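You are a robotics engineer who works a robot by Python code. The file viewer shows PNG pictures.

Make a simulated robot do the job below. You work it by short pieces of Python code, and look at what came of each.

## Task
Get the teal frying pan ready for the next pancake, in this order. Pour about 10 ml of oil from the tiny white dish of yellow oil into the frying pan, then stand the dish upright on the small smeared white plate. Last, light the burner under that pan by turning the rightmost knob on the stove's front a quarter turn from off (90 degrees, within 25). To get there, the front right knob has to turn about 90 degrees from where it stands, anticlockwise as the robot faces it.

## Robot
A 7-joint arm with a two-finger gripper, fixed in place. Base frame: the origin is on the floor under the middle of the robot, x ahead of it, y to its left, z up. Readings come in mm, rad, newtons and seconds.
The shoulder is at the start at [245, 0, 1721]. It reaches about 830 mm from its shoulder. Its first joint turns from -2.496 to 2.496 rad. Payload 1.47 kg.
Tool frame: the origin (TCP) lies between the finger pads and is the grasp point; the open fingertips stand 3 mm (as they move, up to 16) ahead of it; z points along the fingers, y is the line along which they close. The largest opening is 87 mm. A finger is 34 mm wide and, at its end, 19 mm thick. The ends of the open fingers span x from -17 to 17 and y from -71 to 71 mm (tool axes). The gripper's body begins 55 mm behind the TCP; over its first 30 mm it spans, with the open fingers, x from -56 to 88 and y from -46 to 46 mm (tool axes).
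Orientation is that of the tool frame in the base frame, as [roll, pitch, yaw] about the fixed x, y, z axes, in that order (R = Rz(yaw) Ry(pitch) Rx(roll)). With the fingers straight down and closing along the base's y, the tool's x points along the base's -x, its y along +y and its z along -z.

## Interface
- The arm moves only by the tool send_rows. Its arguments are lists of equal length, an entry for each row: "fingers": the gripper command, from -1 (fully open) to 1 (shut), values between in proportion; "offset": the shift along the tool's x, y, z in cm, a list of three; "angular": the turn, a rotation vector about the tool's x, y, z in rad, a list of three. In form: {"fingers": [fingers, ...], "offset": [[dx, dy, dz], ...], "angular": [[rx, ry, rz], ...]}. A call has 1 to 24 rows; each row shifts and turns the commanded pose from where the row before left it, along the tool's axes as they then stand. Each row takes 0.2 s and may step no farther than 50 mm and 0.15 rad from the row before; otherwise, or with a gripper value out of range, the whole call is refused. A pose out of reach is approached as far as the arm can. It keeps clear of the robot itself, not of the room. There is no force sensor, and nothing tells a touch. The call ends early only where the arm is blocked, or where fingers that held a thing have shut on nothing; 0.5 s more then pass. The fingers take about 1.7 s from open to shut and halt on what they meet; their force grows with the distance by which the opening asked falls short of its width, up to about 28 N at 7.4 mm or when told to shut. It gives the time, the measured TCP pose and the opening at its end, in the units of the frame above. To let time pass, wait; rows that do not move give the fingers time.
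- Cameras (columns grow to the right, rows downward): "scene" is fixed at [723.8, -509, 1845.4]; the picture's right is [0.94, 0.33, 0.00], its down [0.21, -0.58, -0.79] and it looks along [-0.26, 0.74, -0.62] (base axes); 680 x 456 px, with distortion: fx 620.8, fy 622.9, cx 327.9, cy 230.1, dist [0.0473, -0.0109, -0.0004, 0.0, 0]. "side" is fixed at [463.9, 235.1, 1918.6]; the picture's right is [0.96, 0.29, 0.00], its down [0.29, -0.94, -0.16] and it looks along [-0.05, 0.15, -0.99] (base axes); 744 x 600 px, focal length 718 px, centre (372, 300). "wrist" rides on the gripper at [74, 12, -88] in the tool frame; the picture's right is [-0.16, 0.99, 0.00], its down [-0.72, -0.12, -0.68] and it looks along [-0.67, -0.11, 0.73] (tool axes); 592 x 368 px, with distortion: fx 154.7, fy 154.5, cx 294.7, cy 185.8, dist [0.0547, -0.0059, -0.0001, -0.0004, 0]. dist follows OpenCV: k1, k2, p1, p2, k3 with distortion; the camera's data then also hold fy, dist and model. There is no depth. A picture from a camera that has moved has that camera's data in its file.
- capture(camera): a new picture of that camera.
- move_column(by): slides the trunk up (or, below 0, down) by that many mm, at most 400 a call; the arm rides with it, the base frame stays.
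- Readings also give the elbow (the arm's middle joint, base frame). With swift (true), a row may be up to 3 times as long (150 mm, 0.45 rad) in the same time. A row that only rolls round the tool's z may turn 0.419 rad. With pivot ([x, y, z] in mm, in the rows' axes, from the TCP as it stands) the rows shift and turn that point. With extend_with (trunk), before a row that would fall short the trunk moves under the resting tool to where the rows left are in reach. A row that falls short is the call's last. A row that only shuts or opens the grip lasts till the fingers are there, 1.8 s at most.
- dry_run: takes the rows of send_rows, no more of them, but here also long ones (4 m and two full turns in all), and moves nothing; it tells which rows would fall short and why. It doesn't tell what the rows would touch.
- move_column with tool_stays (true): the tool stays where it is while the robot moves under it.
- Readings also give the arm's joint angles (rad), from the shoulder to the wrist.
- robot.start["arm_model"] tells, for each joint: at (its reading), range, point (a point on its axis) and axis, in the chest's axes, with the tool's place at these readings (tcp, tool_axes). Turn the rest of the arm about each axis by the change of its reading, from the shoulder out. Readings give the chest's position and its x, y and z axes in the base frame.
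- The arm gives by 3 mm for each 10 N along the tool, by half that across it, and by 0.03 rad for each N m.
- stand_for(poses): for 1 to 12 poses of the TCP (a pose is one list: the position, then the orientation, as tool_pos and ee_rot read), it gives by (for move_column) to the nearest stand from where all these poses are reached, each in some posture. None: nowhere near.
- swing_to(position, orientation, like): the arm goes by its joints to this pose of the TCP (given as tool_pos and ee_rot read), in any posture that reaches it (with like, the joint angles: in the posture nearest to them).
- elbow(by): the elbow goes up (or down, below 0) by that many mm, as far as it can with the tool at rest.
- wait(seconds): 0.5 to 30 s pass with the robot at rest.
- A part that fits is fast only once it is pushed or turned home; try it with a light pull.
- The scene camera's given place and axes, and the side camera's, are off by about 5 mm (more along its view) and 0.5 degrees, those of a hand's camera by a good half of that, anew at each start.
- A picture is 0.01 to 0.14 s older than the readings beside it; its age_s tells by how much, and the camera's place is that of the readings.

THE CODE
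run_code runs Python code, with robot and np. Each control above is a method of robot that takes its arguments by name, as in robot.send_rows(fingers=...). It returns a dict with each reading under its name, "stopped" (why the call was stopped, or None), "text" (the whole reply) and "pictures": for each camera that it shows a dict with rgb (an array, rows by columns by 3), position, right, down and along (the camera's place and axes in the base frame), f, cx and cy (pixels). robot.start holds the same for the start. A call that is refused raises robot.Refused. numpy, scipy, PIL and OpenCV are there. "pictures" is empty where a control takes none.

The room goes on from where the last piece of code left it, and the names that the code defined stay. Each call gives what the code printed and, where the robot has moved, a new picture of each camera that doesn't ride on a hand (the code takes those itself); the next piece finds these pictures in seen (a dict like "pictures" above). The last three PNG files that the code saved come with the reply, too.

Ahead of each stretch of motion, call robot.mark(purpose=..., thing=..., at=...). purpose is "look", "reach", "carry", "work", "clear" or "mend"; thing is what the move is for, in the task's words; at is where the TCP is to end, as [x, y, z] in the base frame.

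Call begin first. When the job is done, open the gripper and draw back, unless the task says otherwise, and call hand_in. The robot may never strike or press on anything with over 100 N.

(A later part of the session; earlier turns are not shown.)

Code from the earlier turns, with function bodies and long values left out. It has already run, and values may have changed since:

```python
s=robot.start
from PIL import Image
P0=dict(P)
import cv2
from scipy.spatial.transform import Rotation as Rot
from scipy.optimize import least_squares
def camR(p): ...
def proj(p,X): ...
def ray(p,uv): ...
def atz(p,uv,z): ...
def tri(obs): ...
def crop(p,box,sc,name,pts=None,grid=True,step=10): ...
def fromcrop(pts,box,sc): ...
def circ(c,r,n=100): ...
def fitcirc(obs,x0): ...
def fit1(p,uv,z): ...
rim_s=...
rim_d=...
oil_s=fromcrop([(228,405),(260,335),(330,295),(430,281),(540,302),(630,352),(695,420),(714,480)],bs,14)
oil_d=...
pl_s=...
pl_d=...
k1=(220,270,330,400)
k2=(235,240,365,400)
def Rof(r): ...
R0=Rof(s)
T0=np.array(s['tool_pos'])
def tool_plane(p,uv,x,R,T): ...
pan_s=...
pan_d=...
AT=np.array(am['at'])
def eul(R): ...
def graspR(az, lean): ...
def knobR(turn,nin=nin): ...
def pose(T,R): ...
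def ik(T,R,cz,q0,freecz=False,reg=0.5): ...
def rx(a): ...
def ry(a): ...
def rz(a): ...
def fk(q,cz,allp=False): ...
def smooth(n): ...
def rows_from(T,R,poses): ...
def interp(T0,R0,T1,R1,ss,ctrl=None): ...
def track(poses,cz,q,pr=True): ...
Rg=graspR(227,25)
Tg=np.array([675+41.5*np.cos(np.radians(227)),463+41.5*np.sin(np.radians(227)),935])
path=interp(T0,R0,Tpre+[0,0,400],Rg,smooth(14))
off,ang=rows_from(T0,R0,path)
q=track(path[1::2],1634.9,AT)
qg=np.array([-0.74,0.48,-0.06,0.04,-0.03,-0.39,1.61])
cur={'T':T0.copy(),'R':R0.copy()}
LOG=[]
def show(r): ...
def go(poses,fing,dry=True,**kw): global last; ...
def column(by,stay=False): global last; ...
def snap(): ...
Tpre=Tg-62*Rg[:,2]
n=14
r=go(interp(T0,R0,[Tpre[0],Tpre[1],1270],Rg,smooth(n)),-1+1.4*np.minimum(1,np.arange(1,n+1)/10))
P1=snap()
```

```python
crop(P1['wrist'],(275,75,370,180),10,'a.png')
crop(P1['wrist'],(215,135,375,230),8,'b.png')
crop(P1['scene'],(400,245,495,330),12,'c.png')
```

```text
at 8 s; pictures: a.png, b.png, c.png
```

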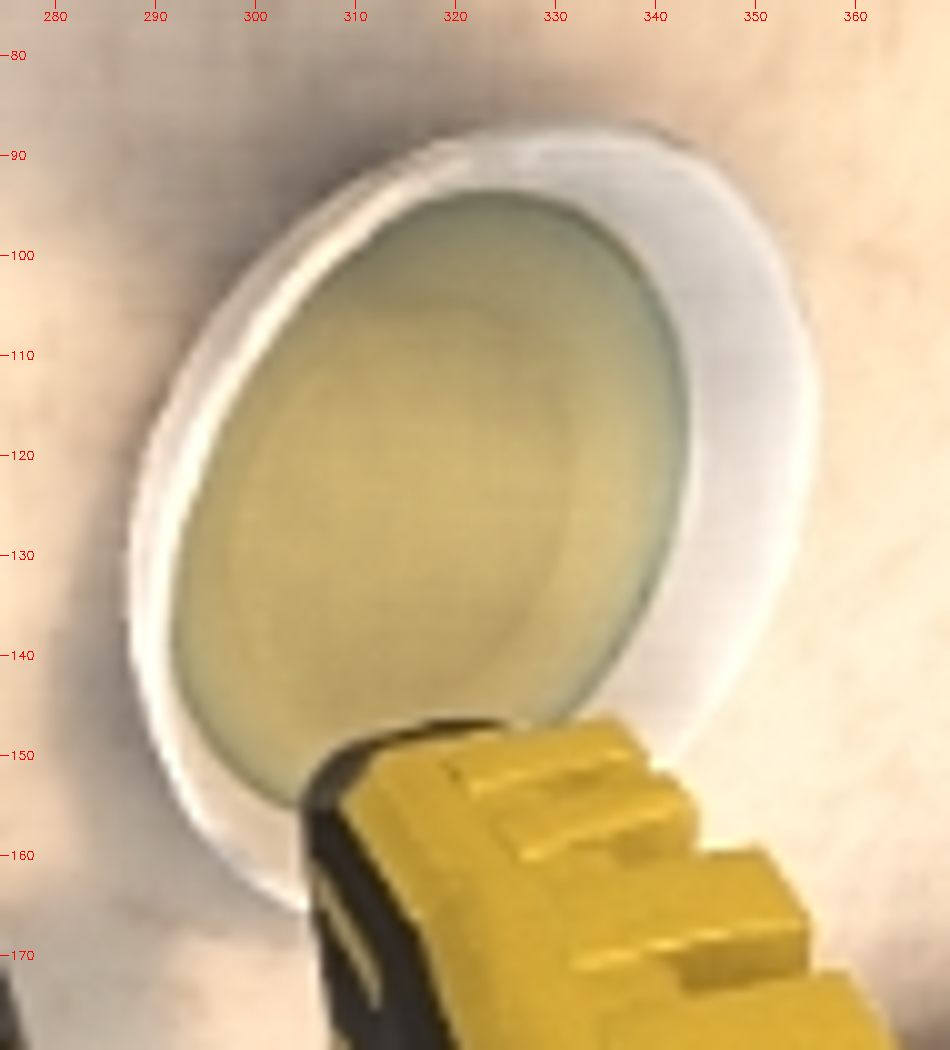

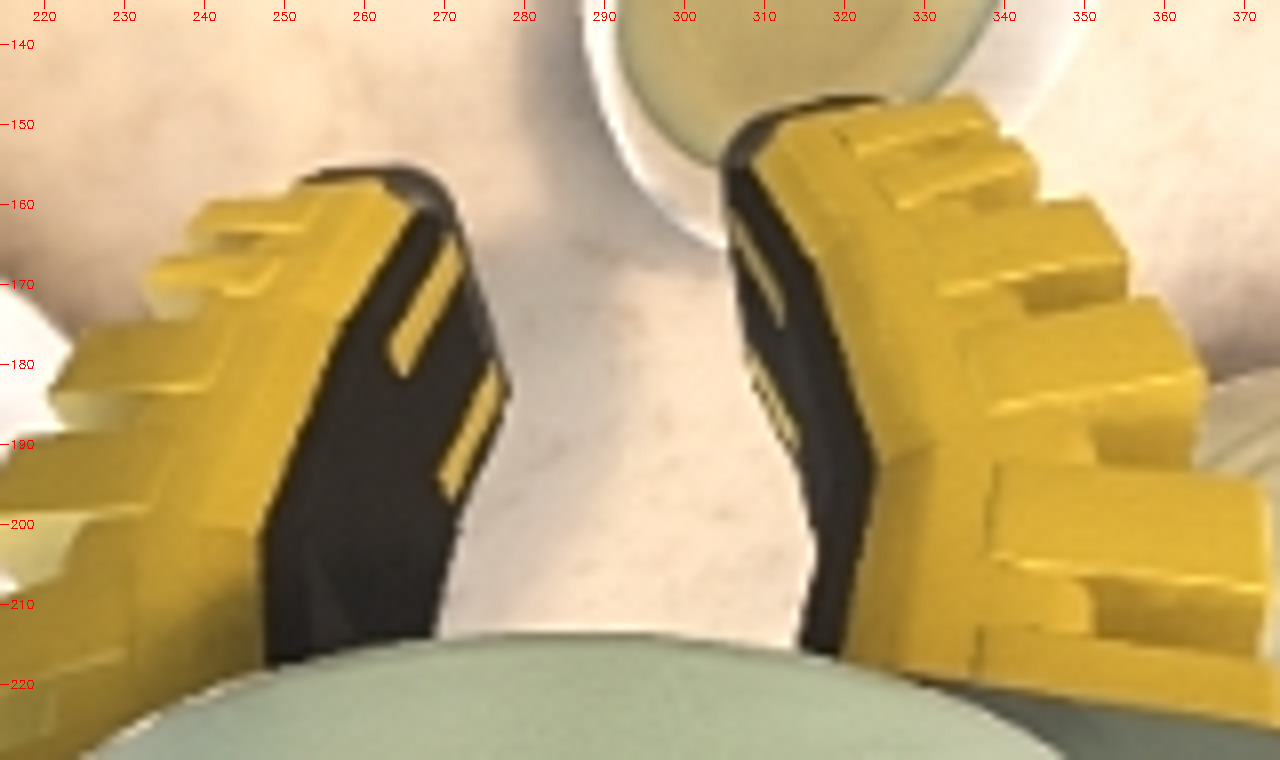

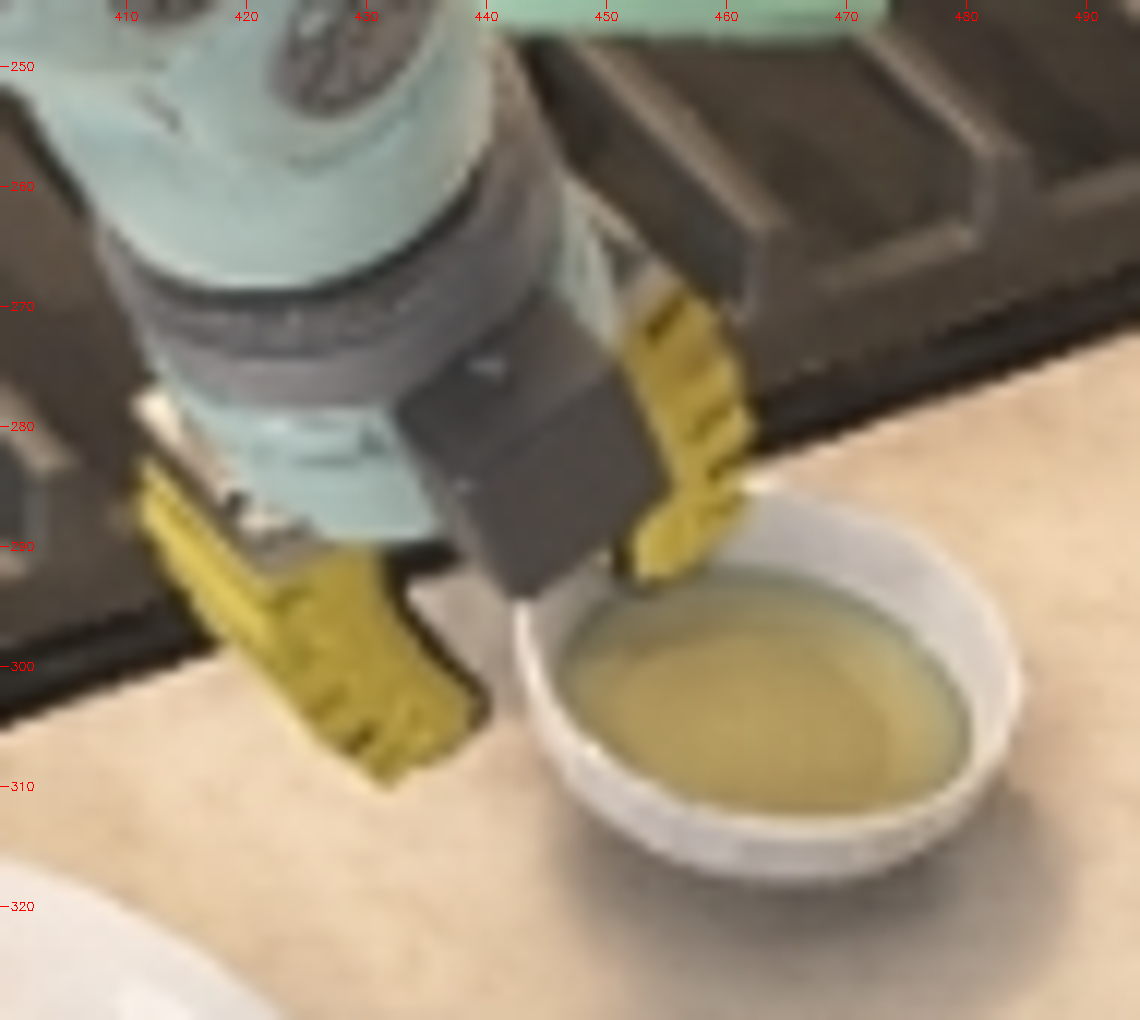

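```python
R1=Rof(P1['r']);T1=np.array(P1['r']['tool_pos'])
bw=(215,135,375,230)
pts=[(838,650),(872,460),(812,262),(738,170),(722,162),(765,115),(830,97),(885,100),(970,93),(1035,160),(1125,255),(1200,375),(1268,480),
 (268,660),(262,540),(345,322),(420,212),(400,167),(310,178),(208,202),(150,265),(50,392)]
print(tool_plane(P1['wrist'],fromcrop(pts,bw,8),17,R1,T1).round(1))
pts=[(800,645),(815,555),(795,460),(748,365),(435,635),(455,520),(510,395)]
print(tool_plane(P1['wrist'],fromcrop(pts,bw,8),-17,R1,T1).round(1))
bw=(275,75,370,180)
rim_w=fromcrop([(300,912),(230,872),(170,790),(140,690),(150,560),(185,435),(250,315),(330,222),(430,157),(510,131),(590,124),(680,142),(750,198),(800,290),(822,400),(800,560),(745,670),(685,750)],bw,10)
oil_w=fromcrop([(295,808),(235,775),(190,715),(170,640),(440,197),(500,188),(570,200),(630,245),(675,325),(692,420),(680,520),(640,620),(590,690),(555,722)],bw,10)
flo_w=fromcrop([(350,300),(420,290),(490,308),(550,370),(572,450),(555,540),(500,630),(420,690),(330,695),(265,650),(235,560),(245,450)],bw,10)
for z in [925,930,935,940]:
    print(z,'rim',fit1(P1['wrist'],rim_w,z),fit1(P0['scene'],rim_s,z),fit1(P0['side'],rim_d,z))
for z in [910,915,920,925]:
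    print(z,'oil',fit1(P1['wrist'],oil_w,z),fit1(P0['scene'],oil_s,z),fit1(P0['side'],oil_d,z))
for z in [895,900,905,910]:
    print(z,'floor',fit1(P1['wrist'],flo_w,z))
```

```text
[[ 17.   13.9 -47. ]
 [ 17.   17.7 -32.9]
 [ 17.   16.1 -11.6]
 [ 17.   11.3   2.6]
 [ 17.   10.    4.2]
 [ 17.   14.2  10.9]
 [ 17.   20.1  12.3]
 [ 17.   24.7  10.4]
 [ 17.   31.8   9.4]
 [ 17.   34.6  -2.1]
 [ 17.   37.8 -15.6]
 [ 17.   38.7 -28.7]
 [ 17.   39.4 -38. ]
 [ 17.  -19.6 -43.7]
 [ 17.  -22.3 -33.9]
 [ 17.  -20.7 -11.5]
 [ 17.  -16.5   2.9]
 [ 17.  -19.4  10.9]
 [ 17.  -28.1  11.2]
 [ 17.  -37.5   9.4]
 [ 17.  -40.3   0.3]
 [ 17.  -43.6 -15.6]]
[[-17.   11.7 -21.8]
 [-17.   14.1 -11.8]
 [-17.   13.4   0.9]
 [-17.    9.6  16.5]
 [-17.  -22.3 -16.6]
 [-17.  -22.   -2.1]
 [-17.  -17.6  16.3]]
925 rim (array([683.87, 457.51,  46.01]), np.float64(0.5)) (array([677.59, 471.02,  43.58]), np.float64(0.29)) (array([674.03, 464.02,  43.1 ]), np.float64(0.47))
930 rim (array([679.7 , 457.11,  44.51]), np.float64(0.49)) (array([677.84, 465.7 ,  43.34]), np.float64(0.28)) (array([672.98, 462.87,  42.88]), np.float64(0.47))
935 rim (array([675.54, 456.71,  43.  ]), np.float64(0.47)) (array([678.09, 460.37,  43.11]), np.float64(0.28)) (array([671.92, 461.72,  42.66]), np.float64(0.47))
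940 rim (array([671.37, 456.31,  41.5 ]), np.float64(0.45)) (array([678.34, 455.05,  42.87]), np.float64(0.28)) (array([670.86, 460.56,  42.45]), np.float64(0.47))
910 oil (array([684.24, 458.58,  37.8 ]), np.float64(0.46)) (array([677.78, 472.24,  36.21]), np.float64(0.43)) (array([674.26, 464.95,  35.5 ]), np.float64(0.19))
915 oil (array([680.43, 458.18,  36.68]), np.float64(0.44)) (array([678.03, 466.99,  36.02]), np.float64(0.42)) (array([673.22, 463.81,  35.33]), np.float64(0.19))
920 oil (array([676.63, 457.78,  35.55]), np.float64(0.43)) (array([678.28, 461.75,  35.82]), np.float64(0.42)) (array([672.18, 462.67,  35.15]), np.float64(0.19))
925 oil (array([672.82, 457.39,  34.43]), np.float64(0.42)) (array([678.52, 456.5 ,  35.63]), np.float64(0.42)) (array([671.14, 461.53,  34.97]), np.float64(0.19))
895 floor (array([688.34, 460.2 ,  26.14]), np.float64(0.66))
900 floor (array([684.74, 459.79,  25.43]), np.float64(0.64))
905 floor (array([681.13, 459.38,  24.71]), np.float64(0.62))
910 floor (array([677.53, 458.97,  24.  ]), np.float64(0.61))
at 8 s; pictures: none, as the robot has not moved
```

```python
crop(P1['scene'],(60,190,480,330),4,'a.png',step=20)
crop(P1['wrist'],(0,0,592,368),3,'b.png',step=20)
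crop(P1['side'],(440,235,610,385),7,'c.png',step=10)
```

```text
at 8 s; pictures: a.png, b.png, c.png
```

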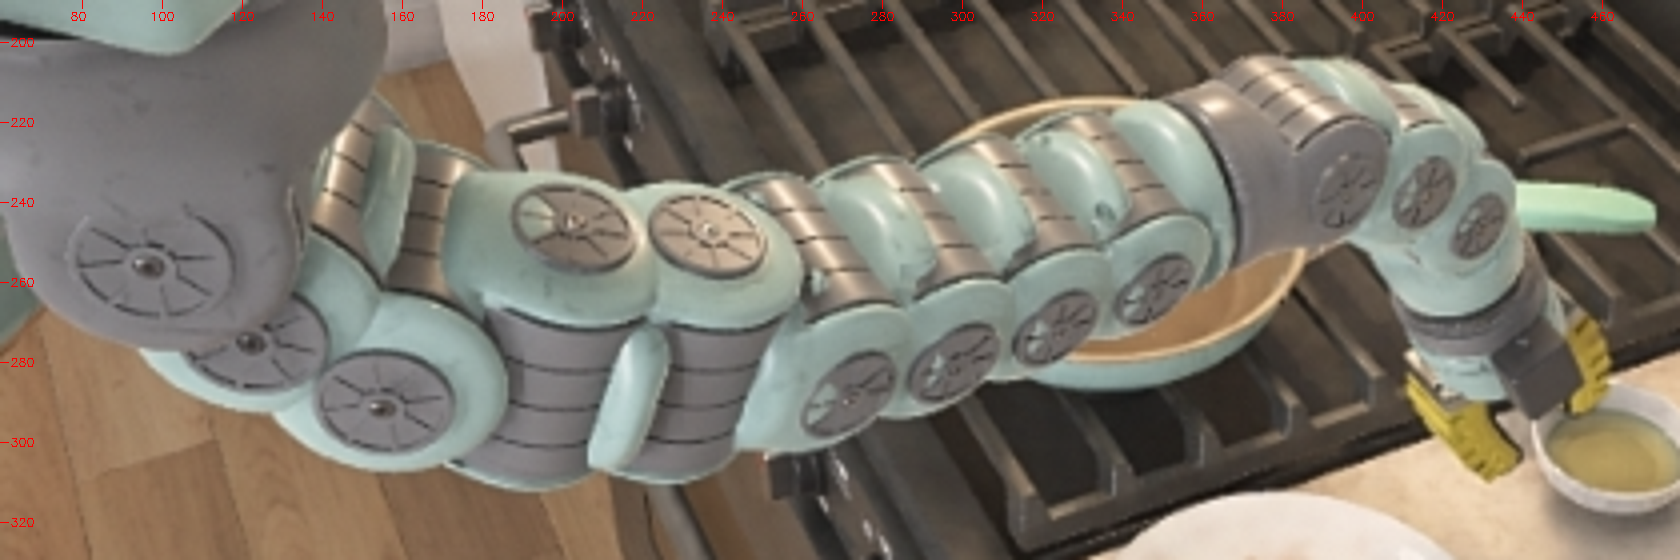

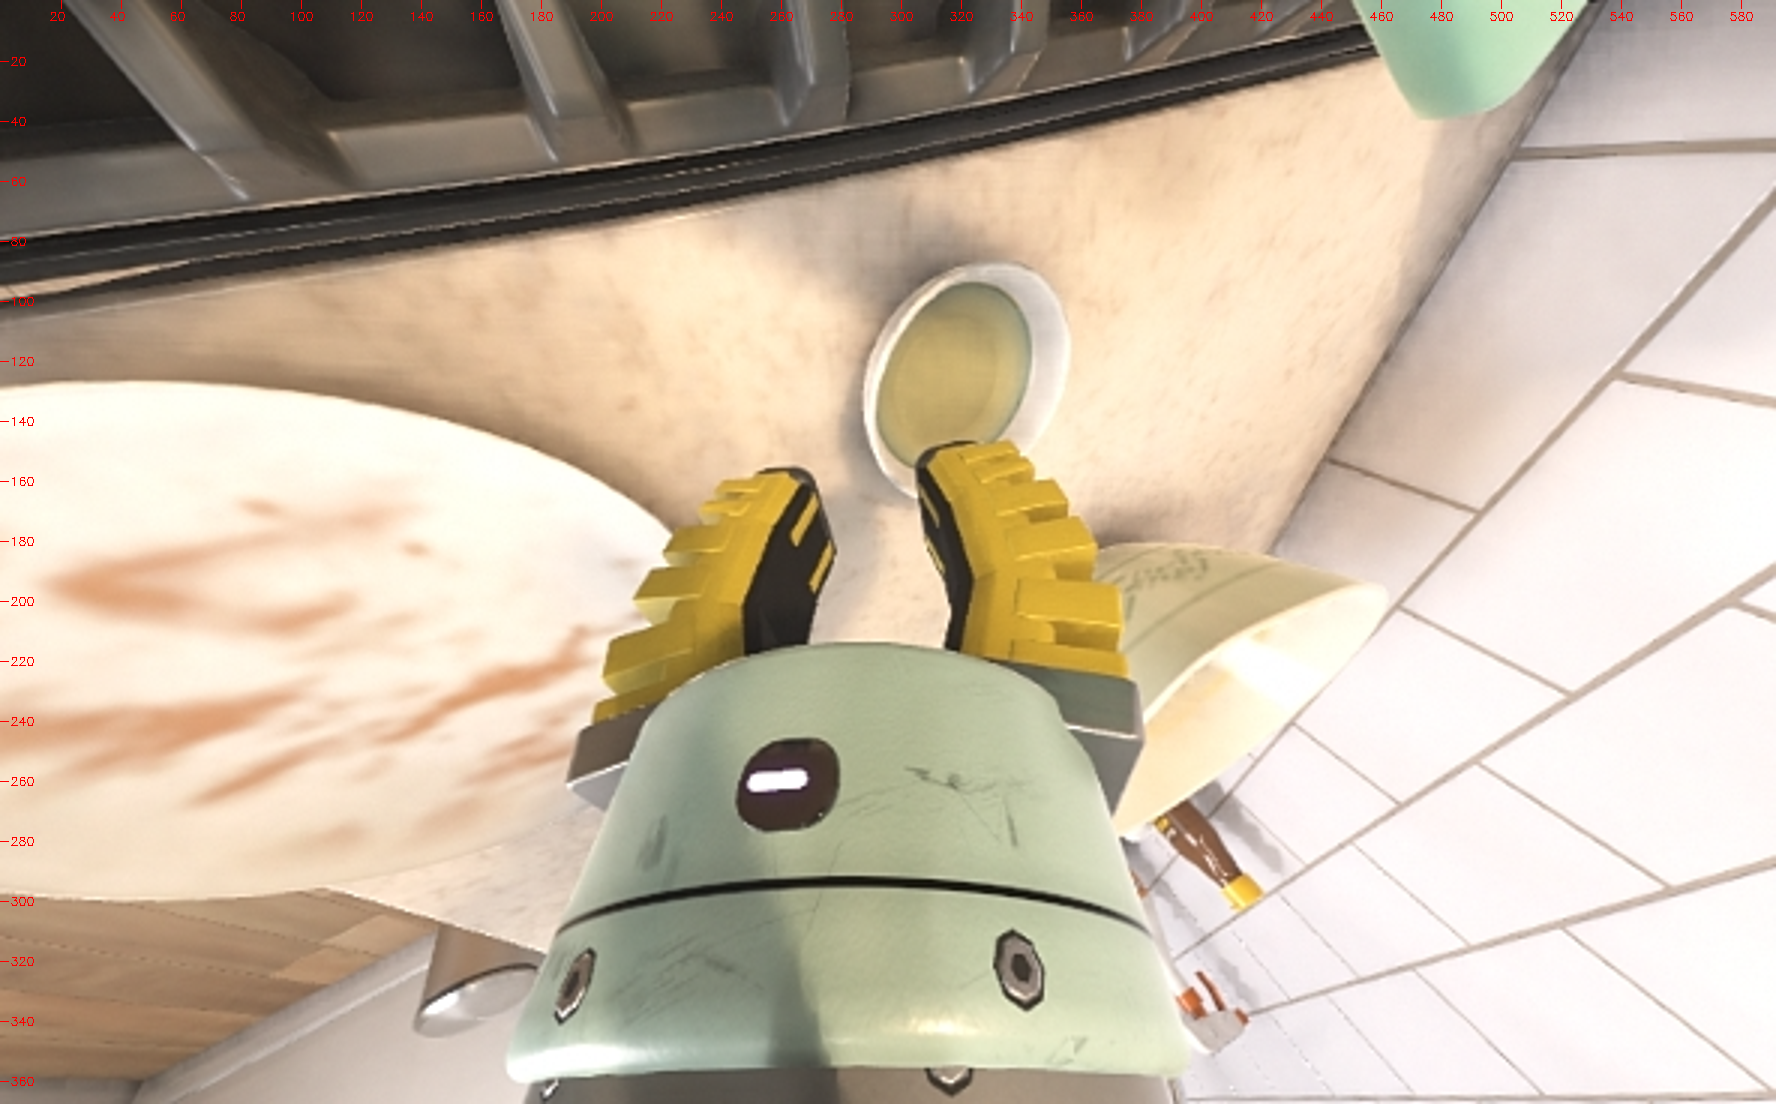

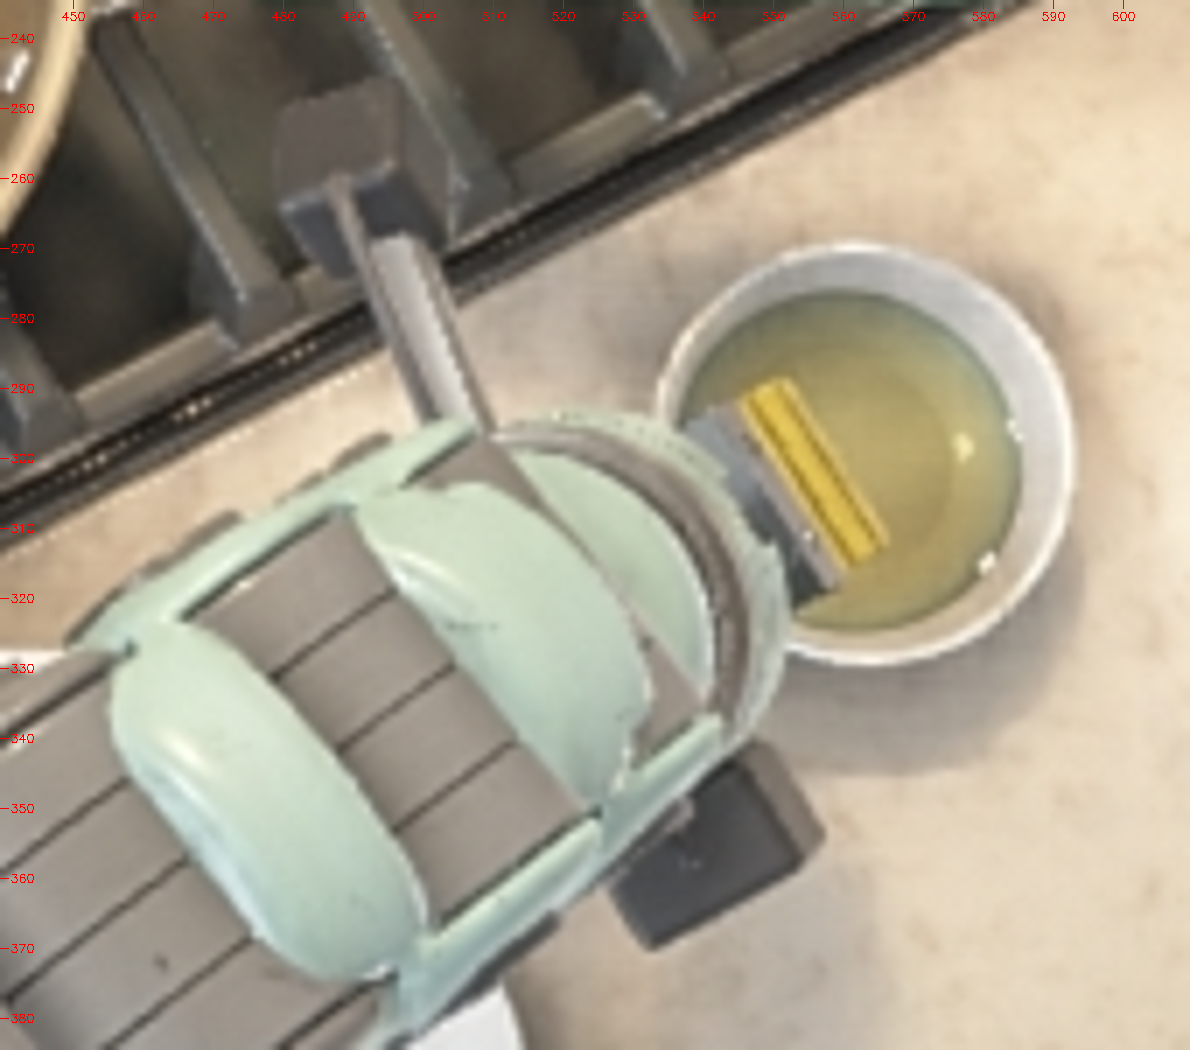

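```python
def mosaic(items,name,h=10,sc=12,cols=6):
    tiles=[]
    for p,(u,v) in items:
        u=int(round(u));v=int(round(v))
        a=np.array(Image.fromarray(p['rgb']).crop((u-h,v-h,u+h+1,v+h+1)).resize(((2*h+1)*sc,)*2,Image.BICUBIC)).copy()
        m=int((h+.5)*sc)
        for d in [(0,m,14,m),(m,0,m,14),(2*m-14,m,2*m,m),(m,2*m-14,m,2*m)]: cv2.line(a,d[:2],d[2:],(255,0,0),1)
        cv2.circle(a,(m,m),1,(255,0,0),-1)
        cv2.putText(a,f'{u},{v}',(3,14),cv2.FONT_HERSHEY_SIMPLEX,.5,(255,255,0),1)
        tiles.append(a)
    while len(tiles)%cols: tiles.append(tiles[0]*0)
    Image.fromarray(np.vstack([np.hstack(tiles[i:i+cols]) for i in range(0,len(tiles),cols)])).save(name)
items=[(P0['scene'],(70,14)),(P0['scene'],(87,56)),(P0['scene'],(113,92)),(P0['scene'],(212,16)),(P0['scene'],(234,14)),(P0['scene'],(249,32)),
(P0['side'],(66,189)),(P0['side'],(119,135)),(P0['side'],(164,119)),(P0['side'],(5,521)),(P1['side'],(171,591)),(P1['side'],(224,564)),
(P1['scene'],(97,255)),(P1['scene'],(122,275)),(P1['scene'],(156,290)),(P1['scene'],(202,245)),(P1['scene'],(236,248)),(P1['scene'],(272,288)),
(P1['scene'],(298,281)),(P1['scene'],(323,272)),(P1['scene'],(348,262)),(P1['scene'],(395,237)),(P1['scene'],(416,237)),(P1['scene'],(429,246))]
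mosaic(items,'a.png')
crop(P0['wrist'],(240,60,400,220),7,'b.png')
```

```text
at 8 s; pictures: a.png, b.png
```

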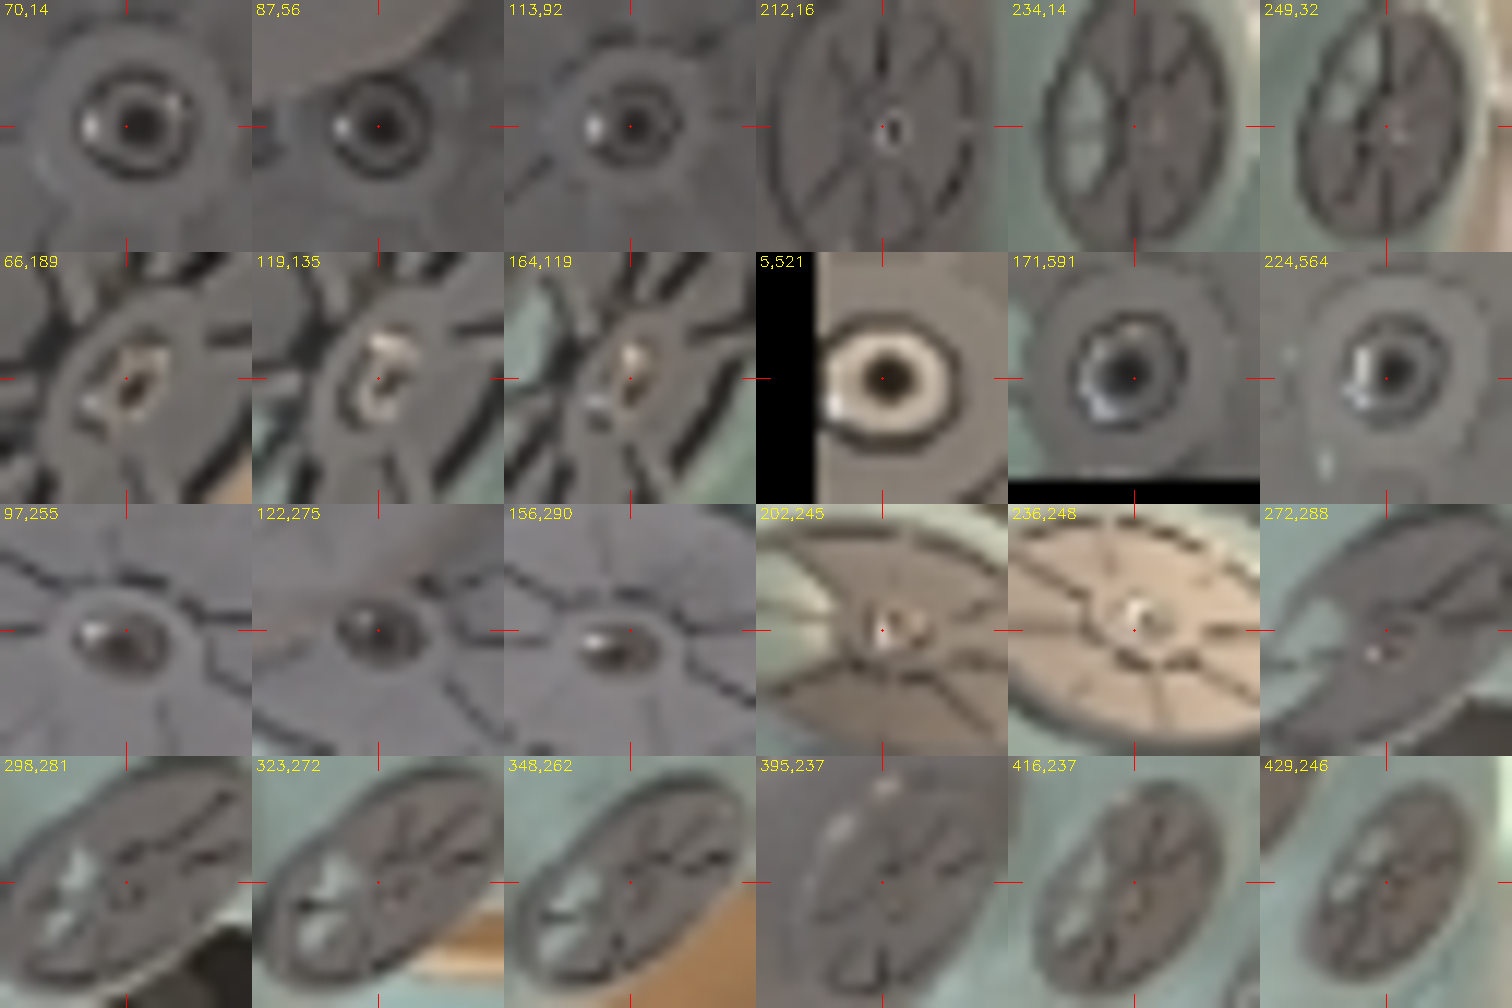

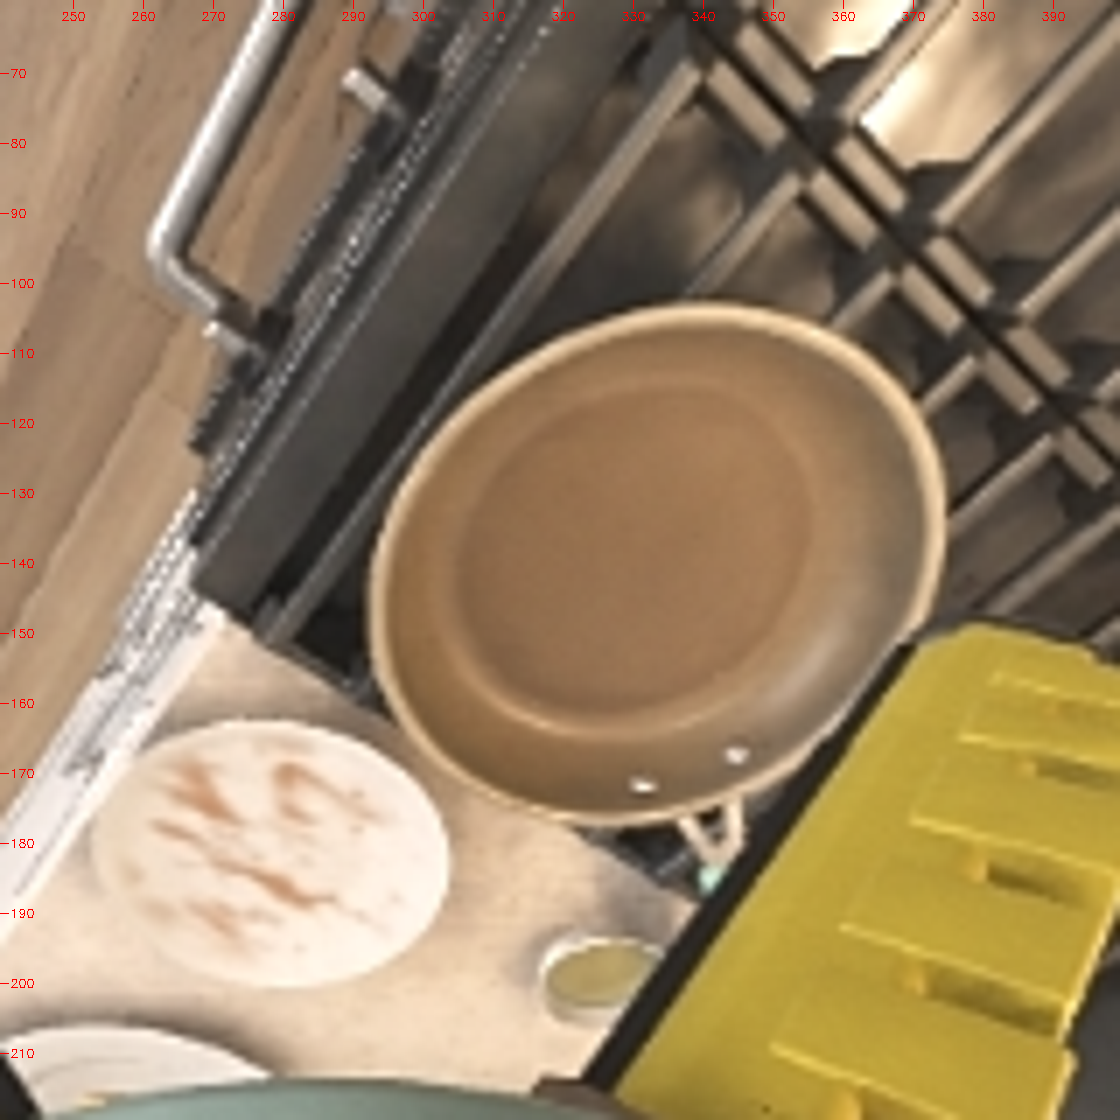

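```python
P0['r']={k:v for k,v in s.items() if k!='pictures'}
def hinges(r):
    q=np.array(r['joint angles']);C=np.array(r['chest axes']).T;c=np.array(r['chest position'])
    t=np.array([245.,0,0]);R=rz(-q[0]);H=[];d=np.array([0,0,-47.])
    for Ri,n,ax in [(ry(-q[1]),3,1),(rx(-q[2]),2,0),(ry(-q[3]),4,1),(rz(-q[4]),1,2),(ry(-q[5]),3,1)]:
        for k in range(n):
            H.append([t.copy(),R[:,ax].copy()]);R=R@Ri;t=t+R@d
    tcp=C@(H[-1][0]+R@[0,0,-182.4])+c;dd=np.array(r['tool_pos'])-tcp
    return [(C@h+c+dd*min(1,i/12),C@a) for i,(h,a) in enumerate(H)]
caps=[(P0,'scene',0,(71.3,13.9)),(P0,'scene',1,(87.3,56)),(P0,'scene',2,(113.3,91.8)),(P0,'scene',10,(212.9,16.3)),(P0,'scene',11,(235.2,13.6)),(P0,'scene',12,(249.5,31.7)),
(P0,'side',10,(66.6,189.6)),(P0,'side',11,(119.8,135.2)),(P0,'side',12,(164.1,119.4)),(P0,'side',4,(5.5,521.1)),(P1,'side',3,(170.4,590.6)),(P1,'side',4,(224.4,563.5)),
(P1,'scene',0,(96.3,256.3)),(P1,'scene',1,(122.3,275.5)),(P1,'scene',2,(154.8,291.7)),(P1,'scene',3,(203.1,244.7)),(P1,'scene',4,(237,247)),(P1,'scene',5,(272.4,289.3)),
(P1,'scene',6,(298.2,282.2)),(P1,'scene',7,(324,272.3)),(P1,'scene',8,(348.2,262.6)),(P1,'scene',10,(397.2,237.5)),(P1,'scene',11,(415.9,238.3)),(P1,'scene',12,(429.7,246.6))]
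w0=(240,60,400,220)
pan_w0=fromcrop([(367,600),(390,490),(460,400),(560,335),(700,298),(810,318),(900,385),(946,500),(930,590),(770,780),(620,826),(500,808),(410,742),(375,670)],w0,7)
pl_w0=fromcrop([(170,735),(260,718),(350,738),(425,790),(451,860),(425,930),(360,975),(290,988),(190,970),(115,910)],w0,7)
pl_w1=fromcrop([(10,387),(140,380),(280,389),(420,414),(560,461),(660,520),(20,896),(140,899),(290,890),(420,866)],(0,0),3)
circs={'rim':([(P0,'scene',rim_s),(P0,'side',rim_d),(P1,'wrist',rim_w)],[675,460,934,43]),
'oil':([(P0,'scene',oil_s),(P0,'side',oil_d),(P1,'wrist',oil_w)],[675,460,920,35.5]),
'pan':([(P0,'scene',pan_s),(P0,'side',pan_d),(P0,'wrist',pan_w0)],[390,475,987,111]),
'plate':([(P0,'scene',pl_s),(P0,'side',pl_d),(P0,'wrist',pl_w0),(P1,'wrist',pl_w1)],[554,282,920,101])}
b1=(320,300,450,405);b2=(360,315,530,485)
points={'dot1':[(P0,'scene',fromcrop((421,243),b1,8)),(P0,'side',fromcrop((415,240),b2,6)),(P1,'wrist',fromcrop((260,507),(0,0),3))],
'dot2':[(P0,'scene',fromcrop((523,295),b1,8)),(P0,'side',fromcrop((520,297),b2,6)),(P1,'wrist',fromcrop((416,549),(0,0),3)),(P0,'wrist',fromcrop((352,829),w0,7))],
'dot3':[(P0,'scene',fromcrop((697,420),b1,8)),(P0,'side',fromcrop((699,455),b2,6)),(P1,'wrist',fromcrop((578,633),(0,0),3))],
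'dot4':[(P0,'scene',fromcrop((779,382),b1,8)),(P0,'side',fromcrop((783,413),b2,6))],
'dot5':[(P0,'scene',fromcrop((530,581),b1,8)),(P0,'side',fromcrop((525,678),b2,6))],
'ktip':[(P0,'scene',fromcrop((385,538),k1,8)),(P0,'side',fromcrop((326,668),k2,7))],
'k2tip':[(P0,'scene',fromcrop((247,267),k1,8)),(P0,'side',fromcrop((103,220),k2,7)),(P0,'wrist',fromcrop((350,76),w0,7))],
'corner':[(P0,'scene',(313,335.7)),(P0,'side',(345,365.5))]}
bwA=(160,130,430,300);bwB=(215,135,375,230)
sym=[(fromcrop(a,bwA,5),fromcrop(b,bwA,5)) for a,b in [((1248,140),(97,288)),((1225,230),(103,360)),((1168,402),(125,500)),((1110,565),(142,640))]]+\
    [(fromcrop(a,bwB,8),fromcrop(b,bwB,8)) for a,b in [((874,460),(260,538)),((814,262),(343,322)),((970,93),(208,202)),((1125,255),(50,392)),((748,165),(413,210))]]
wp=P0['wrist'];WPOS=(np.array(wp['position'])-T0)@R0;WAX=camR(wp)@R0
print(WPOS,(np.array(P1['wrist']['position'])-T1)@R1)
CAL=np.zeros(18)
def cam(S,c,cal=None):
    cal=CAL if cal is None else cal
    p=dict(S[c]);k={'scene':0,'side':6,'wrist':12}[c];dt=cal[k:k+3];dr=np.radians(cal[k+3:k+6])
    if c=='wrist':
        Rr=Rof(S['r']);dt=Rr@dt;dr=Rr@dr
    M=Rot.from_rotvec(dr).as_matrix()
    p['position']=np.array(p['position'])+dt
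    for a in ['right','down','along']: p[a]=M@np.array(p[a])
    return p
def circ_res(p,uv,c,nrm=None):
    # pixel-ish distance to a projected circle
    nrm=np.array([0,0,1.]) if nrm is None else nrm
    v=ray(p,uv);o=np.array(p['position']);C=np.array(c[:3])
    X=o+v*(((C-o)@nrm)/(v@nrm))[:,None];d=X-C;d/=np.linalg.norm(d,axis=1,keepdims=True)
    Y=C+d*c[3];tg=np.cross(nrm,d);a=proj(p,Y);b=proj(p,Y+tg*.1)-a;b/=np.linalg.norm(b,axis=1,keepdims=True)
    e=np.array(uv)-a;return e[:,0]*b[:,1]-e[:,1]*b[:,0]
def bundle():
    global CAL,FIT
    HH={id(S):hinges(S['r']) for S,_,_,_ in caps}
    x0=list(CAL)+[0.]*13
    for k,(o,c) in circs.items(): x0+=list(c)
    for k,o in points.items(): x0+=list(tri([(S[c],uv) for S,c,uv in o])[0])
    def res(x,pr=False):
        cal=x[:18];out=[cal/np.array([5,5,5,.5,.5,.5,5,5,7,.5,.5,.5,2.7,2.7,2.7,.3,.3,.3])];cache={}
        def C(S,c):
            if (id(S),c) not in cache: cache[id(S),c]=cam(S,c,cal)
            return cache[id(S),c]
        for S,c,i,uv in caps:
            h,a=HH[id(S)][i];e=proj(C(S,c),h+a*x[18+i])[0]-uv;out.append(e/0.8)
            if pr: print(c,i,e.round(1),end='; ')
        j=31;F={}
        for k,(o,_) in circs.items():
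            F[k]=x[j:j+4]
            for S,c,uv in o:
                e=circ_res(C(S,c),uv,x[j:j+4]);out.append(e/.5)
                if pr: print('\n',k,c,np.sqrt(np.mean(e**2)).round(2),end='')
            j+=4
        for k,o in points.items():
            F[k]=x[j:j+3]
            for S,c,uv in o:
                e=proj(C(S,c),x[j:j+3])[0]-uv;out.append(e/.5)
                if pr: print(' |',k,c,e.round(1),end='')
            j+=3
        out.append((F['rim'][:2]-F['oil'][:2])/.1)
        for a,b in sym:
            A=tool_plane(C(P0,'wrist'),[a,b],17,R0,T0);out.append(np.array([A[0,1]+A[1,1],A[0,2]-A[1,2]])/.7)
            if pr: print('\n',A.round(1).tolist(),end='')
        if pr: return F
        return np.concatenate(out)
    r=least_squares(res,x0,loss='soft_l1',f_scale=2)
    FIT=res(r.x,True);CAL=r.x[:18];sd=np.sqrt(np.diag(np.linalg.pinv(r.jac.T@r.jac)))
    print('\ncal',CAL.round(2),'\nsd',sd[:18].round(2),'\ncaps',r.x[18:31].round(1),'sd rim',sd[31:35].round(2))
    for k,v in FIT.items(): print(k,v.round(1))
bundle()
```

```text
[ 74.21662875  10.43431912 -88.59383162] [ 74.22765841  12.10001682 -87.93124769]
scene 0 [-0.1  0.5]; scene 1 [-0.   0.5]; scene 2 [0.1 0.4]; scene 10 [-0.3 -0.3]; scene 11 [0.2 0. ]; scene 12 [ 0.5 -0.2]; side 10 [-0.1  0.6]; side 11 [ 0.1 -0.2]; side 12 [ 0.1 -0.2]; side 4 [0.4 0.5]; side 3 [-0.7 -0.7]; side 4 [-0.3 -0.9]; scene 0 [ 0.1 -0.2]; scene 1 [-0.4 -0.4]; scene 2 [-0.  -0.4]; scene 3 [-0.1 -0.4]; scene 4 [-0.3 -0.8]; scene 5 [-0.4  0.3]; scene 6 [ 0.6 -0.4]; scene 7 [-0.1  0.1]; scene 8 [ 0.1 -0.1]; scene 10 [-1.3  0.7]; scene 11 [ 0. -0.]; scene 12 [-0.4 -0.2]; 
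 rim scene 0.22
 rim side 0.37
 rim wrist 0.38
 oil scene 0.18
 oil side 0.15
 oil wrist 0.43
 pan scene 0.54
 pan side 0.48
 pan wrist 0.35
 plate scene 0.37
 plate side 0.45
 plate wrist 0.21
 plate wrist 0.33 | dot1 scene [0.1 0.2] | dot1 side [ 0.  -0.1] | dot1 wrist [-0.  0.] | dot2 scene [0.1 0.2] | dot2 side [0.2 0.1] | dot2 wrist [-0.2  0. ] | dot2 wrist [ 0.5 -0. ] | dot3 scene [-0.1 -0.3] | dot3 side [-0.3  0.3] | dot3 wrist [ 0.3 -0.1] | dot4 scene [-0.1  0. ] | dot4 side [ 0.1 -0. ] | dot5 scene [ 0.1 -0. ] | dot5 side [-0.1  0. ] | ktip scene [0. 0.] | ktip side [-0.  0.] | k2tip scene [ 0.1 -0.1] | k2tip side [-0.1  0.2] | k2tip wrist [ 0.2 -0.1] | corner scene [-0.3 -0. ] | corner side [ 0.2 -0. ]
 [[17.0, 71.5, -17.5], [17.0, -71.4, -17.8]]
 [[17.0, 62.3, -31.7], [17.0, -62.6, -31.6]]
 [[17.0, 48.2, -52.0], [17.0, -48.7, -51.7]]
 [[17.0, 38.1, -65.8], [17.0, -39.2, -65.7]]
 [[17.0, 21.2, -37.1], [17.0, -20.5, -38.0]]
 [[17.0, 19.6, -15.0], [17.0, -18.8, -15.0]]
 [[17.0, 35.7, 6.8], [17.0, -35.8, 6.4]]
 [[17.0, 41.9, -19.1], [17.0, -42.2, -19.4]]
 [[17.0, 15.4, 0.2], [17.0, -15.0, 0.3]]
cal [-1.317e+01  1.532e+01 -6.930e+00  1.000e-02 -4.800e-01 -7.000e-02
 -2.750e+00 -3.300e+00  8.020e+00  5.000e-02 -2.900e-01 -1.600e-01
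  2.160e+00  4.610e+00 -5.380e+00 -1.000e-01 -3.200e-01  2.000e-02] 
sd [2.03 1.31 1.42 0.09 0.09 0.13 0.94 1.04 0.92 0.09 0.07 0.11 1.25 0.25
 1.21 0.09 0.1  0.1 ] 
caps [-64.3 -51.8 -50.4  50.3  49.1 -47.2 -46.1 -43.5 -41.7 -37.7 -40.  -40.2
 -38.7] sd rim [0.82 1.14 1.28 0.15]
rim [674.8 459.  943.7  42.6]
oil [674.8 459.1 930.7  35.1]
pan [391.7 473.1 993.8 110.2]
plate [554.9 279.  933.9  99.7]
dot1 [518.8 333.2 921.7]
dot2 [546.5 327.6 919.3]
dot3 [595.5 303.8 920.4]
dot4 [611.7 319.1 922.9]
dot5 [571.1 243.5 920. ]
ktip [302.  304.1 850.8]
k2tip [225.2 383.1 850.3]
corner [411.1 284.8 915.2]
at 8 s; pictures: none, as the robot has not moved
```

```python
WNOM=np.array([74.2,12.,-88.])
def TR(S):
    p=S['wrist'];R=camR(p).T@WAX
    U,_,Vt=np.linalg.svd(R);R=U@Vt
    return np.array(p['position'])-R@WNOM,R
WAX=(camR(P0['wrist'])@R0+camR(P1['wrist'])@R1)/2
for S in (P0,P1):
    r=S['r'];t,_=fk(np.array(r['joint angles']),0);print(TR(S)[0].round(1),r['tool_pos'],(np.array(r['chest axes']).T@t+r['chest position']).round(1))
def hinges(S):
    r=S['r'];q=np.array(r['joint angles']);C=np.array(r['chest axes']).T;c=np.array(r['chest position'])
    t=np.array([245.,0,0]);R=rz(-q[0]);H=[];d=np.array([0,0,-47.])
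    for Ri,n,ax in [(ry(-q[1]),3,1),(rx(-q[2]),2,0),(ry(-q[3]),4,1),(rz(-q[4]),1,2),(ry(-q[5]),3,1)]:
        for k in range(n):
            H.append([t.copy(),R[:,ax].copy()]);R=R@Ri;t=t+R@d
    tcp=C@(H[-1][0]+R@[0,0,-182.4])+c;dd=(TR(S)[0]+np.array(r['tool_pos']))/2-tcp
    return [(C@h+c+dd*min(1,i/12),C@a) for i,(h,a) in enumerate(H)]
def bundle(pr=False):
    global CAL,FIT
    HH={id(S):hinges(S) for S,_,_,_ in caps}
    x0=list(CAL)+[0.]*13
    for k,(o,c) in circs.items(): x0+=list(c)
    for k,o in points.items(): x0+=list(tri([(S[c],uv) for S,c,uv in o])[0])
    Tq,Rq=TR(P1)
    def res(x,pr=False,ret=False):
        cal=x[:18];cache={}
        out=[camR(P0['scene'])@cal[:3]/[5,5,15],cal[3:6]/.5,camR(P0['side'])@cal[6:9]/[5,5,15],cal[9:12]/.5,WAX@cal[12:15]/[2.7,2.7,7],cal[15:18]/.3]
        def C(S,c):
            if (id(S),c) not in cache: cache[id(S),c]=cam(S,c,cal)
            return cache[id(S),c]
        for S,c,i,uv in caps:
            h,a=HH[id(S)][i];e=proj(C(S,c),h+a*x[18+i])[0]-uv;out.append(e/0.8)
            if pr: print(c,i,e.round(1),end='; ')
        j=31;F={}
        for k,(o,_) in circs.items():
            F[k]=x[j:j+4]
            for S,c,uv in o:
                e=circ_res(C(S,c),uv,x[j:j+4]);out.append(e/.5)
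                if ret: print(k,c,np.sqrt(np.mean(e**2)).round(2),end='; ')
            j+=4
        for k,o in points.items():
            F[k]=x[j:j+3]
            for S,c,uv in o:
                e=proj(C(S,c),x[j:j+3])[0]-uv;out.append(e/.5)
                if pr: print(' |',k,c,e.round(1),end='')
            j+=3
        out.append((F['rim'][:2]-F['oil'][:2])/.1)
        if 'floor' in F: out.append((F['rim'][:2]-F['floor'][:2])/.1)
        for a,b in sym:
            A=tool_plane(C(P1,'wrist'),[a,b],17,Rq,Tq);out.append(np.array([A[0,1]+A[1,1],A[0,2]-A[1,2]])/.7)
            if pr: print('\n',A.round(1).tolist(),end='')
        if ret: return F
        return np.concatenate(out)
    r=least_squares(res,x0,loss='soft_l1',f_scale=2)
    FIT=res(r.x,pr,True);CAL=r.x[:18];sd=np.sqrt(np.diag(np.linalg.pinv(r.jac.T@r.jac)))
    print('\ncal',CAL.round(2),'\nsd',sd[:18].round(2),'\ncaps',r.x[18:31].round(1),'sd rim',sd[31:35].round(2))
    for k,v in FIT.items(): print(k,v.round(1))
np.set_printoptions(suppress=True,linewidth=200)
bundle(True)
Tq,Rq=TR(P0)
print(tool_plane(cam(P0,'wrist'),fromcrop([(1040,112),(1085,93),(1150,100),(272,212),(235,203),(160,243)],bwA,5),17,Rq,Tq).round(1))
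Tq,Rq=TR(P1)
print(tool_plane(cam(P1,'wrist'),fromcrop([(738,170),(722,162),(765,115),(830,97),(885,100),(970,93),(420,212),(400,167),(310,178),(208,202)],bwB,8),17,Rq,Tq).round(1))
print(tool_plane(cam(P1,'wrist'),fromcrop([(815,555),(795,460),(748,365),(435,635),(455,520),(510,395)],bwB,8),-17,Rq,Tq).round(1))
```

```text
[ 238.1  388.3 1290.3] [238.3, 389.8, 1289.9] [ 237.7  389.7 1289.8]
[628.7 414.  993.2] [628.6, 414.1, 993.1] [628.2 413.5 992.5]
scene 0 [-0.2  0.4]; scene 1 [-0.1  0.4]; scene 2 [0.  0.3]; scene 10 [-0.2 -0.3]; scene 11 [0.3 0. ]; scene 12 [ 0.5 -0.2]; side 10 [-0.2  0.6]; side 11 [-0.1 -0.3]; side 12 [-0.1 -0.2]; side 4 [0.5 0.6]; side 3 [-0.4 -1. ]; side 4 [ 0. -1.]; scene 0 [-0.1 -0.1]; scene 1 [-0.5 -0.3]; scene 2 [-0.  -0.2]; scene 3 [-0.  -0.4]; scene 4 [-0.2 -0.6]; scene 5 [-0.4  0.2]; scene 6 [ 0.7 -0.5]; scene 7 [ 0.1 -0. ]; scene 8 [ 0.3 -0.2]; scene 10 [-0.9  0.8]; scene 11 [0.4 0.1]; scene 12 [ 0.  -0.1]; rim scene 0.2; rim side 0.37; rim wrist 0.39; oil scene 0.19; oil side 0.15; oil wrist 0.41; pan scene 0.54; pan side 0.49; pan wrist 0.37; plate scene 0.37; plate side 0.45; plate wrist 0.22; plate wrist 0.31;  | dot1 scene [0.1 0.2] | dot1 side [ 0.  -0.2] | dot1 wrist [-0.   0.1] | dot2 scene [0.1 0.2] | dot2 side [0.2 0. ] | dot2 wrist [-0.2  0. ] | dot2 wrist [ 0.6 -0.1] | dot3 scene [-0.2 -0.3] | dot3 side [-0.3  0.3] | dot3 wrist [ 0.3 -0.1] | dot4 scene [-0.1  0. ] | dot4 side [ 0.1 -0. ] | dot5 scene [ 0. -0.] | dot5 side [-0.  0.] | ktip scene [0. 0.] | ktip side [-0.  0.] | k2tip scene [ 0.1 -0. ] | k2tip side [-0.1  0.1] | k2tip wrist [ 0.2 -0. ] | corner scene [-0.3 -0. ] | corner side [ 0.2 -0. ]
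 [[17.0, 73.8, -15.3], [17.0, -73.5, -15.7]]
 [[17.0, 64.3, -30.0], [17.0, -64.5, -29.9]]
 [[17.0, 49.7, -50.9], [17.0, -50.2, -50.6]]
 [[17.0, 39.2, -65.2], [17.0, -40.5, -65.0]]
 [[17.0, 21.8, -35.6], [17.0, -21.2, -36.4]]
 [[17.0, 20.2, -12.8], [17.0, -19.4, -12.8]]
 [[17.0, 36.8, 9.6], [17.0, -36.9, 9.2]]
 [[17.0, 43.2, -17.0], [17.0, -43.5, -17.3]]
 [[17.0, 15.9, 2.8], [17.0, -15.4, 3.0]]
cal [-10.29  16.32  -8.09   0.05  -0.38   0.15  -2.4   -2.93   8.01   0.04  -0.18   0.04   4.17   3.34  -6.13  -0.14  -0.3   -0.14] 
sd [1.95 1.28 1.39 0.09 0.08 0.12 0.95 1.02 0.93 0.09 0.08 0.11 1.24 0.25 1.16 0.09 0.09 0.09] 
caps [ -65.   -52.4  -50.9   50.2   48.8  -46.8  -45.6  -42.8  -40.8 -111.4  -39.3  -39.3  -37.7] sd rim [0.84 1.11 1.24 0.15]
rim [672.4 459.6 944.1  42.5]
oil [672.4 459.8 931.2  35. ]
pan [389.5 472.8 994.3 110.2]
plate [553.2 279.4 934.1  99.7]
dot1 [516.9 333.5 922. ]
dot2 [544.6 327.9 919.6]
dot3 [593.7 304.3 920.7]
dot4 [609.8 319.7 923.2]
dot5 [569.5 244.  920.3]
ktip [300.2 303.6 851.7]
k2tip [223.1 382.4 851.2]
corner [409.4 284.7 915.7]
[[ 17.   54.8  -3.5]
 [ 17.   61.4  -0.6]
 [ 17.   67.8  -4.3]
 [ 17.  -54.   -2.8]
 [ 17.  -61.2   0.8]
 [ 17.  -69.   -7.1]]
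[[ 17.   14.9   2.2]
 [ 17.   13.5   3.9]
 [ 17.   18.   11. ]
 [ 17.   24.3  12.6]
 [ 17.   29.2  10.6]
 [ 17.   36.8   9.6]
 [ 17.  -14.7   2.5]
 [ 17.  -17.8  10.9]
 [ 17.  -26.9  11.1]
 [ 17.  -36.9   9.2]]
[[-17.   17.9 -15. ]
 [-17.   17.2  -1.8]
 [-17.   13.3  14.3]
 [-17.  -19.9 -20.1]
 [-17.  -19.6  -5.1]
 [-17.  -15.   14. ]]
at 8 s; pictures: none, as the robot has not moved
```

```python
DC=np.array([672.8,459.5]);az=227;o=np.array([np.cos(np.radians(az)),np.sin(np.radians(az)),0])
qn=np.array(last['joint angles'])
for l in [27,30,32,34]:
    Tg=np.r_[DC,940.3]+o*39.4;Rg=graspR(az,l)
    print(l,[(cz,round(ik(Tg+[2,2,-2],Rg,cz,qn,reg=.05)[1],1)) for cz in [1357,1340,1320,1300,1280]])
    off,ang=rows_from(cur['T'],cur['R'],interp(cur['T'],cur['R'],Tg,Rg,smooth(6)))
    print(robot.dry_run(fingers=[.6]*6,offset=off,angular=ang)['text'])
```

```text
27 [(1357, np.float64(21.7)), (1340, np.float64(16.2)), (1320, np.float64(10.5)), (1300, np.float64(5.5)), (1280, np.float64(1.2))]
would fall short: row 3, 4, 5 (row 3: the arm can't take that pose from this posture; short by 5.0 mm and 0.0 rad; the last pose is in reach with the trunk moved by -100.0 mm; with extend_with the robot looks for a place from which the rows are in reach)
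30 [(1357, np.float64(16.4)), (1340, np.float64(10.6)), (1320, np.float64(4.6)), (1300, np.float64(0.0)), (1280, np.float64(0.0))]
would fall short: row 4, 5 (row 4: the arm can't take that pose from this posture; short by 11.0 mm and 0.017 rad; the last pose is in reach with the trunk moved by -50.0 mm; with extend_with the robot looks for a place from which the rows are in reach)
32 [(1357, np.float64(13.0)), (1340, np.float64(7.0)), (1320, np.float64(0.8)), (1300, np.float64(0.0)), (1280, np.float64(0.0))]
would fall short: row 4, 5 (row 4: the arm can't take that pose from this posture; short by 6.0 mm and 0.017 rad; the last pose is in reach with the trunk moved by -50.0 mm; with extend_with the robot looks for a place from which the rows are in reach)
34 [(1357, np.float64(9.7)), (1340, np.float64(3.6)), (1320, np.float64(0.0)), (1300, np.float64(0.0)), (1280, np.float64(0.0))]
would fall short: row 5 (row 5: the arm can't take that pose from this posture; short by 8.0 mm and 0.017 rad; the last pose is in reach with the trunk moved by -50.0 mm; with extend_with the robot looks for a place from which the rows are in reach)
at 8 s; pictures: scene, side
```

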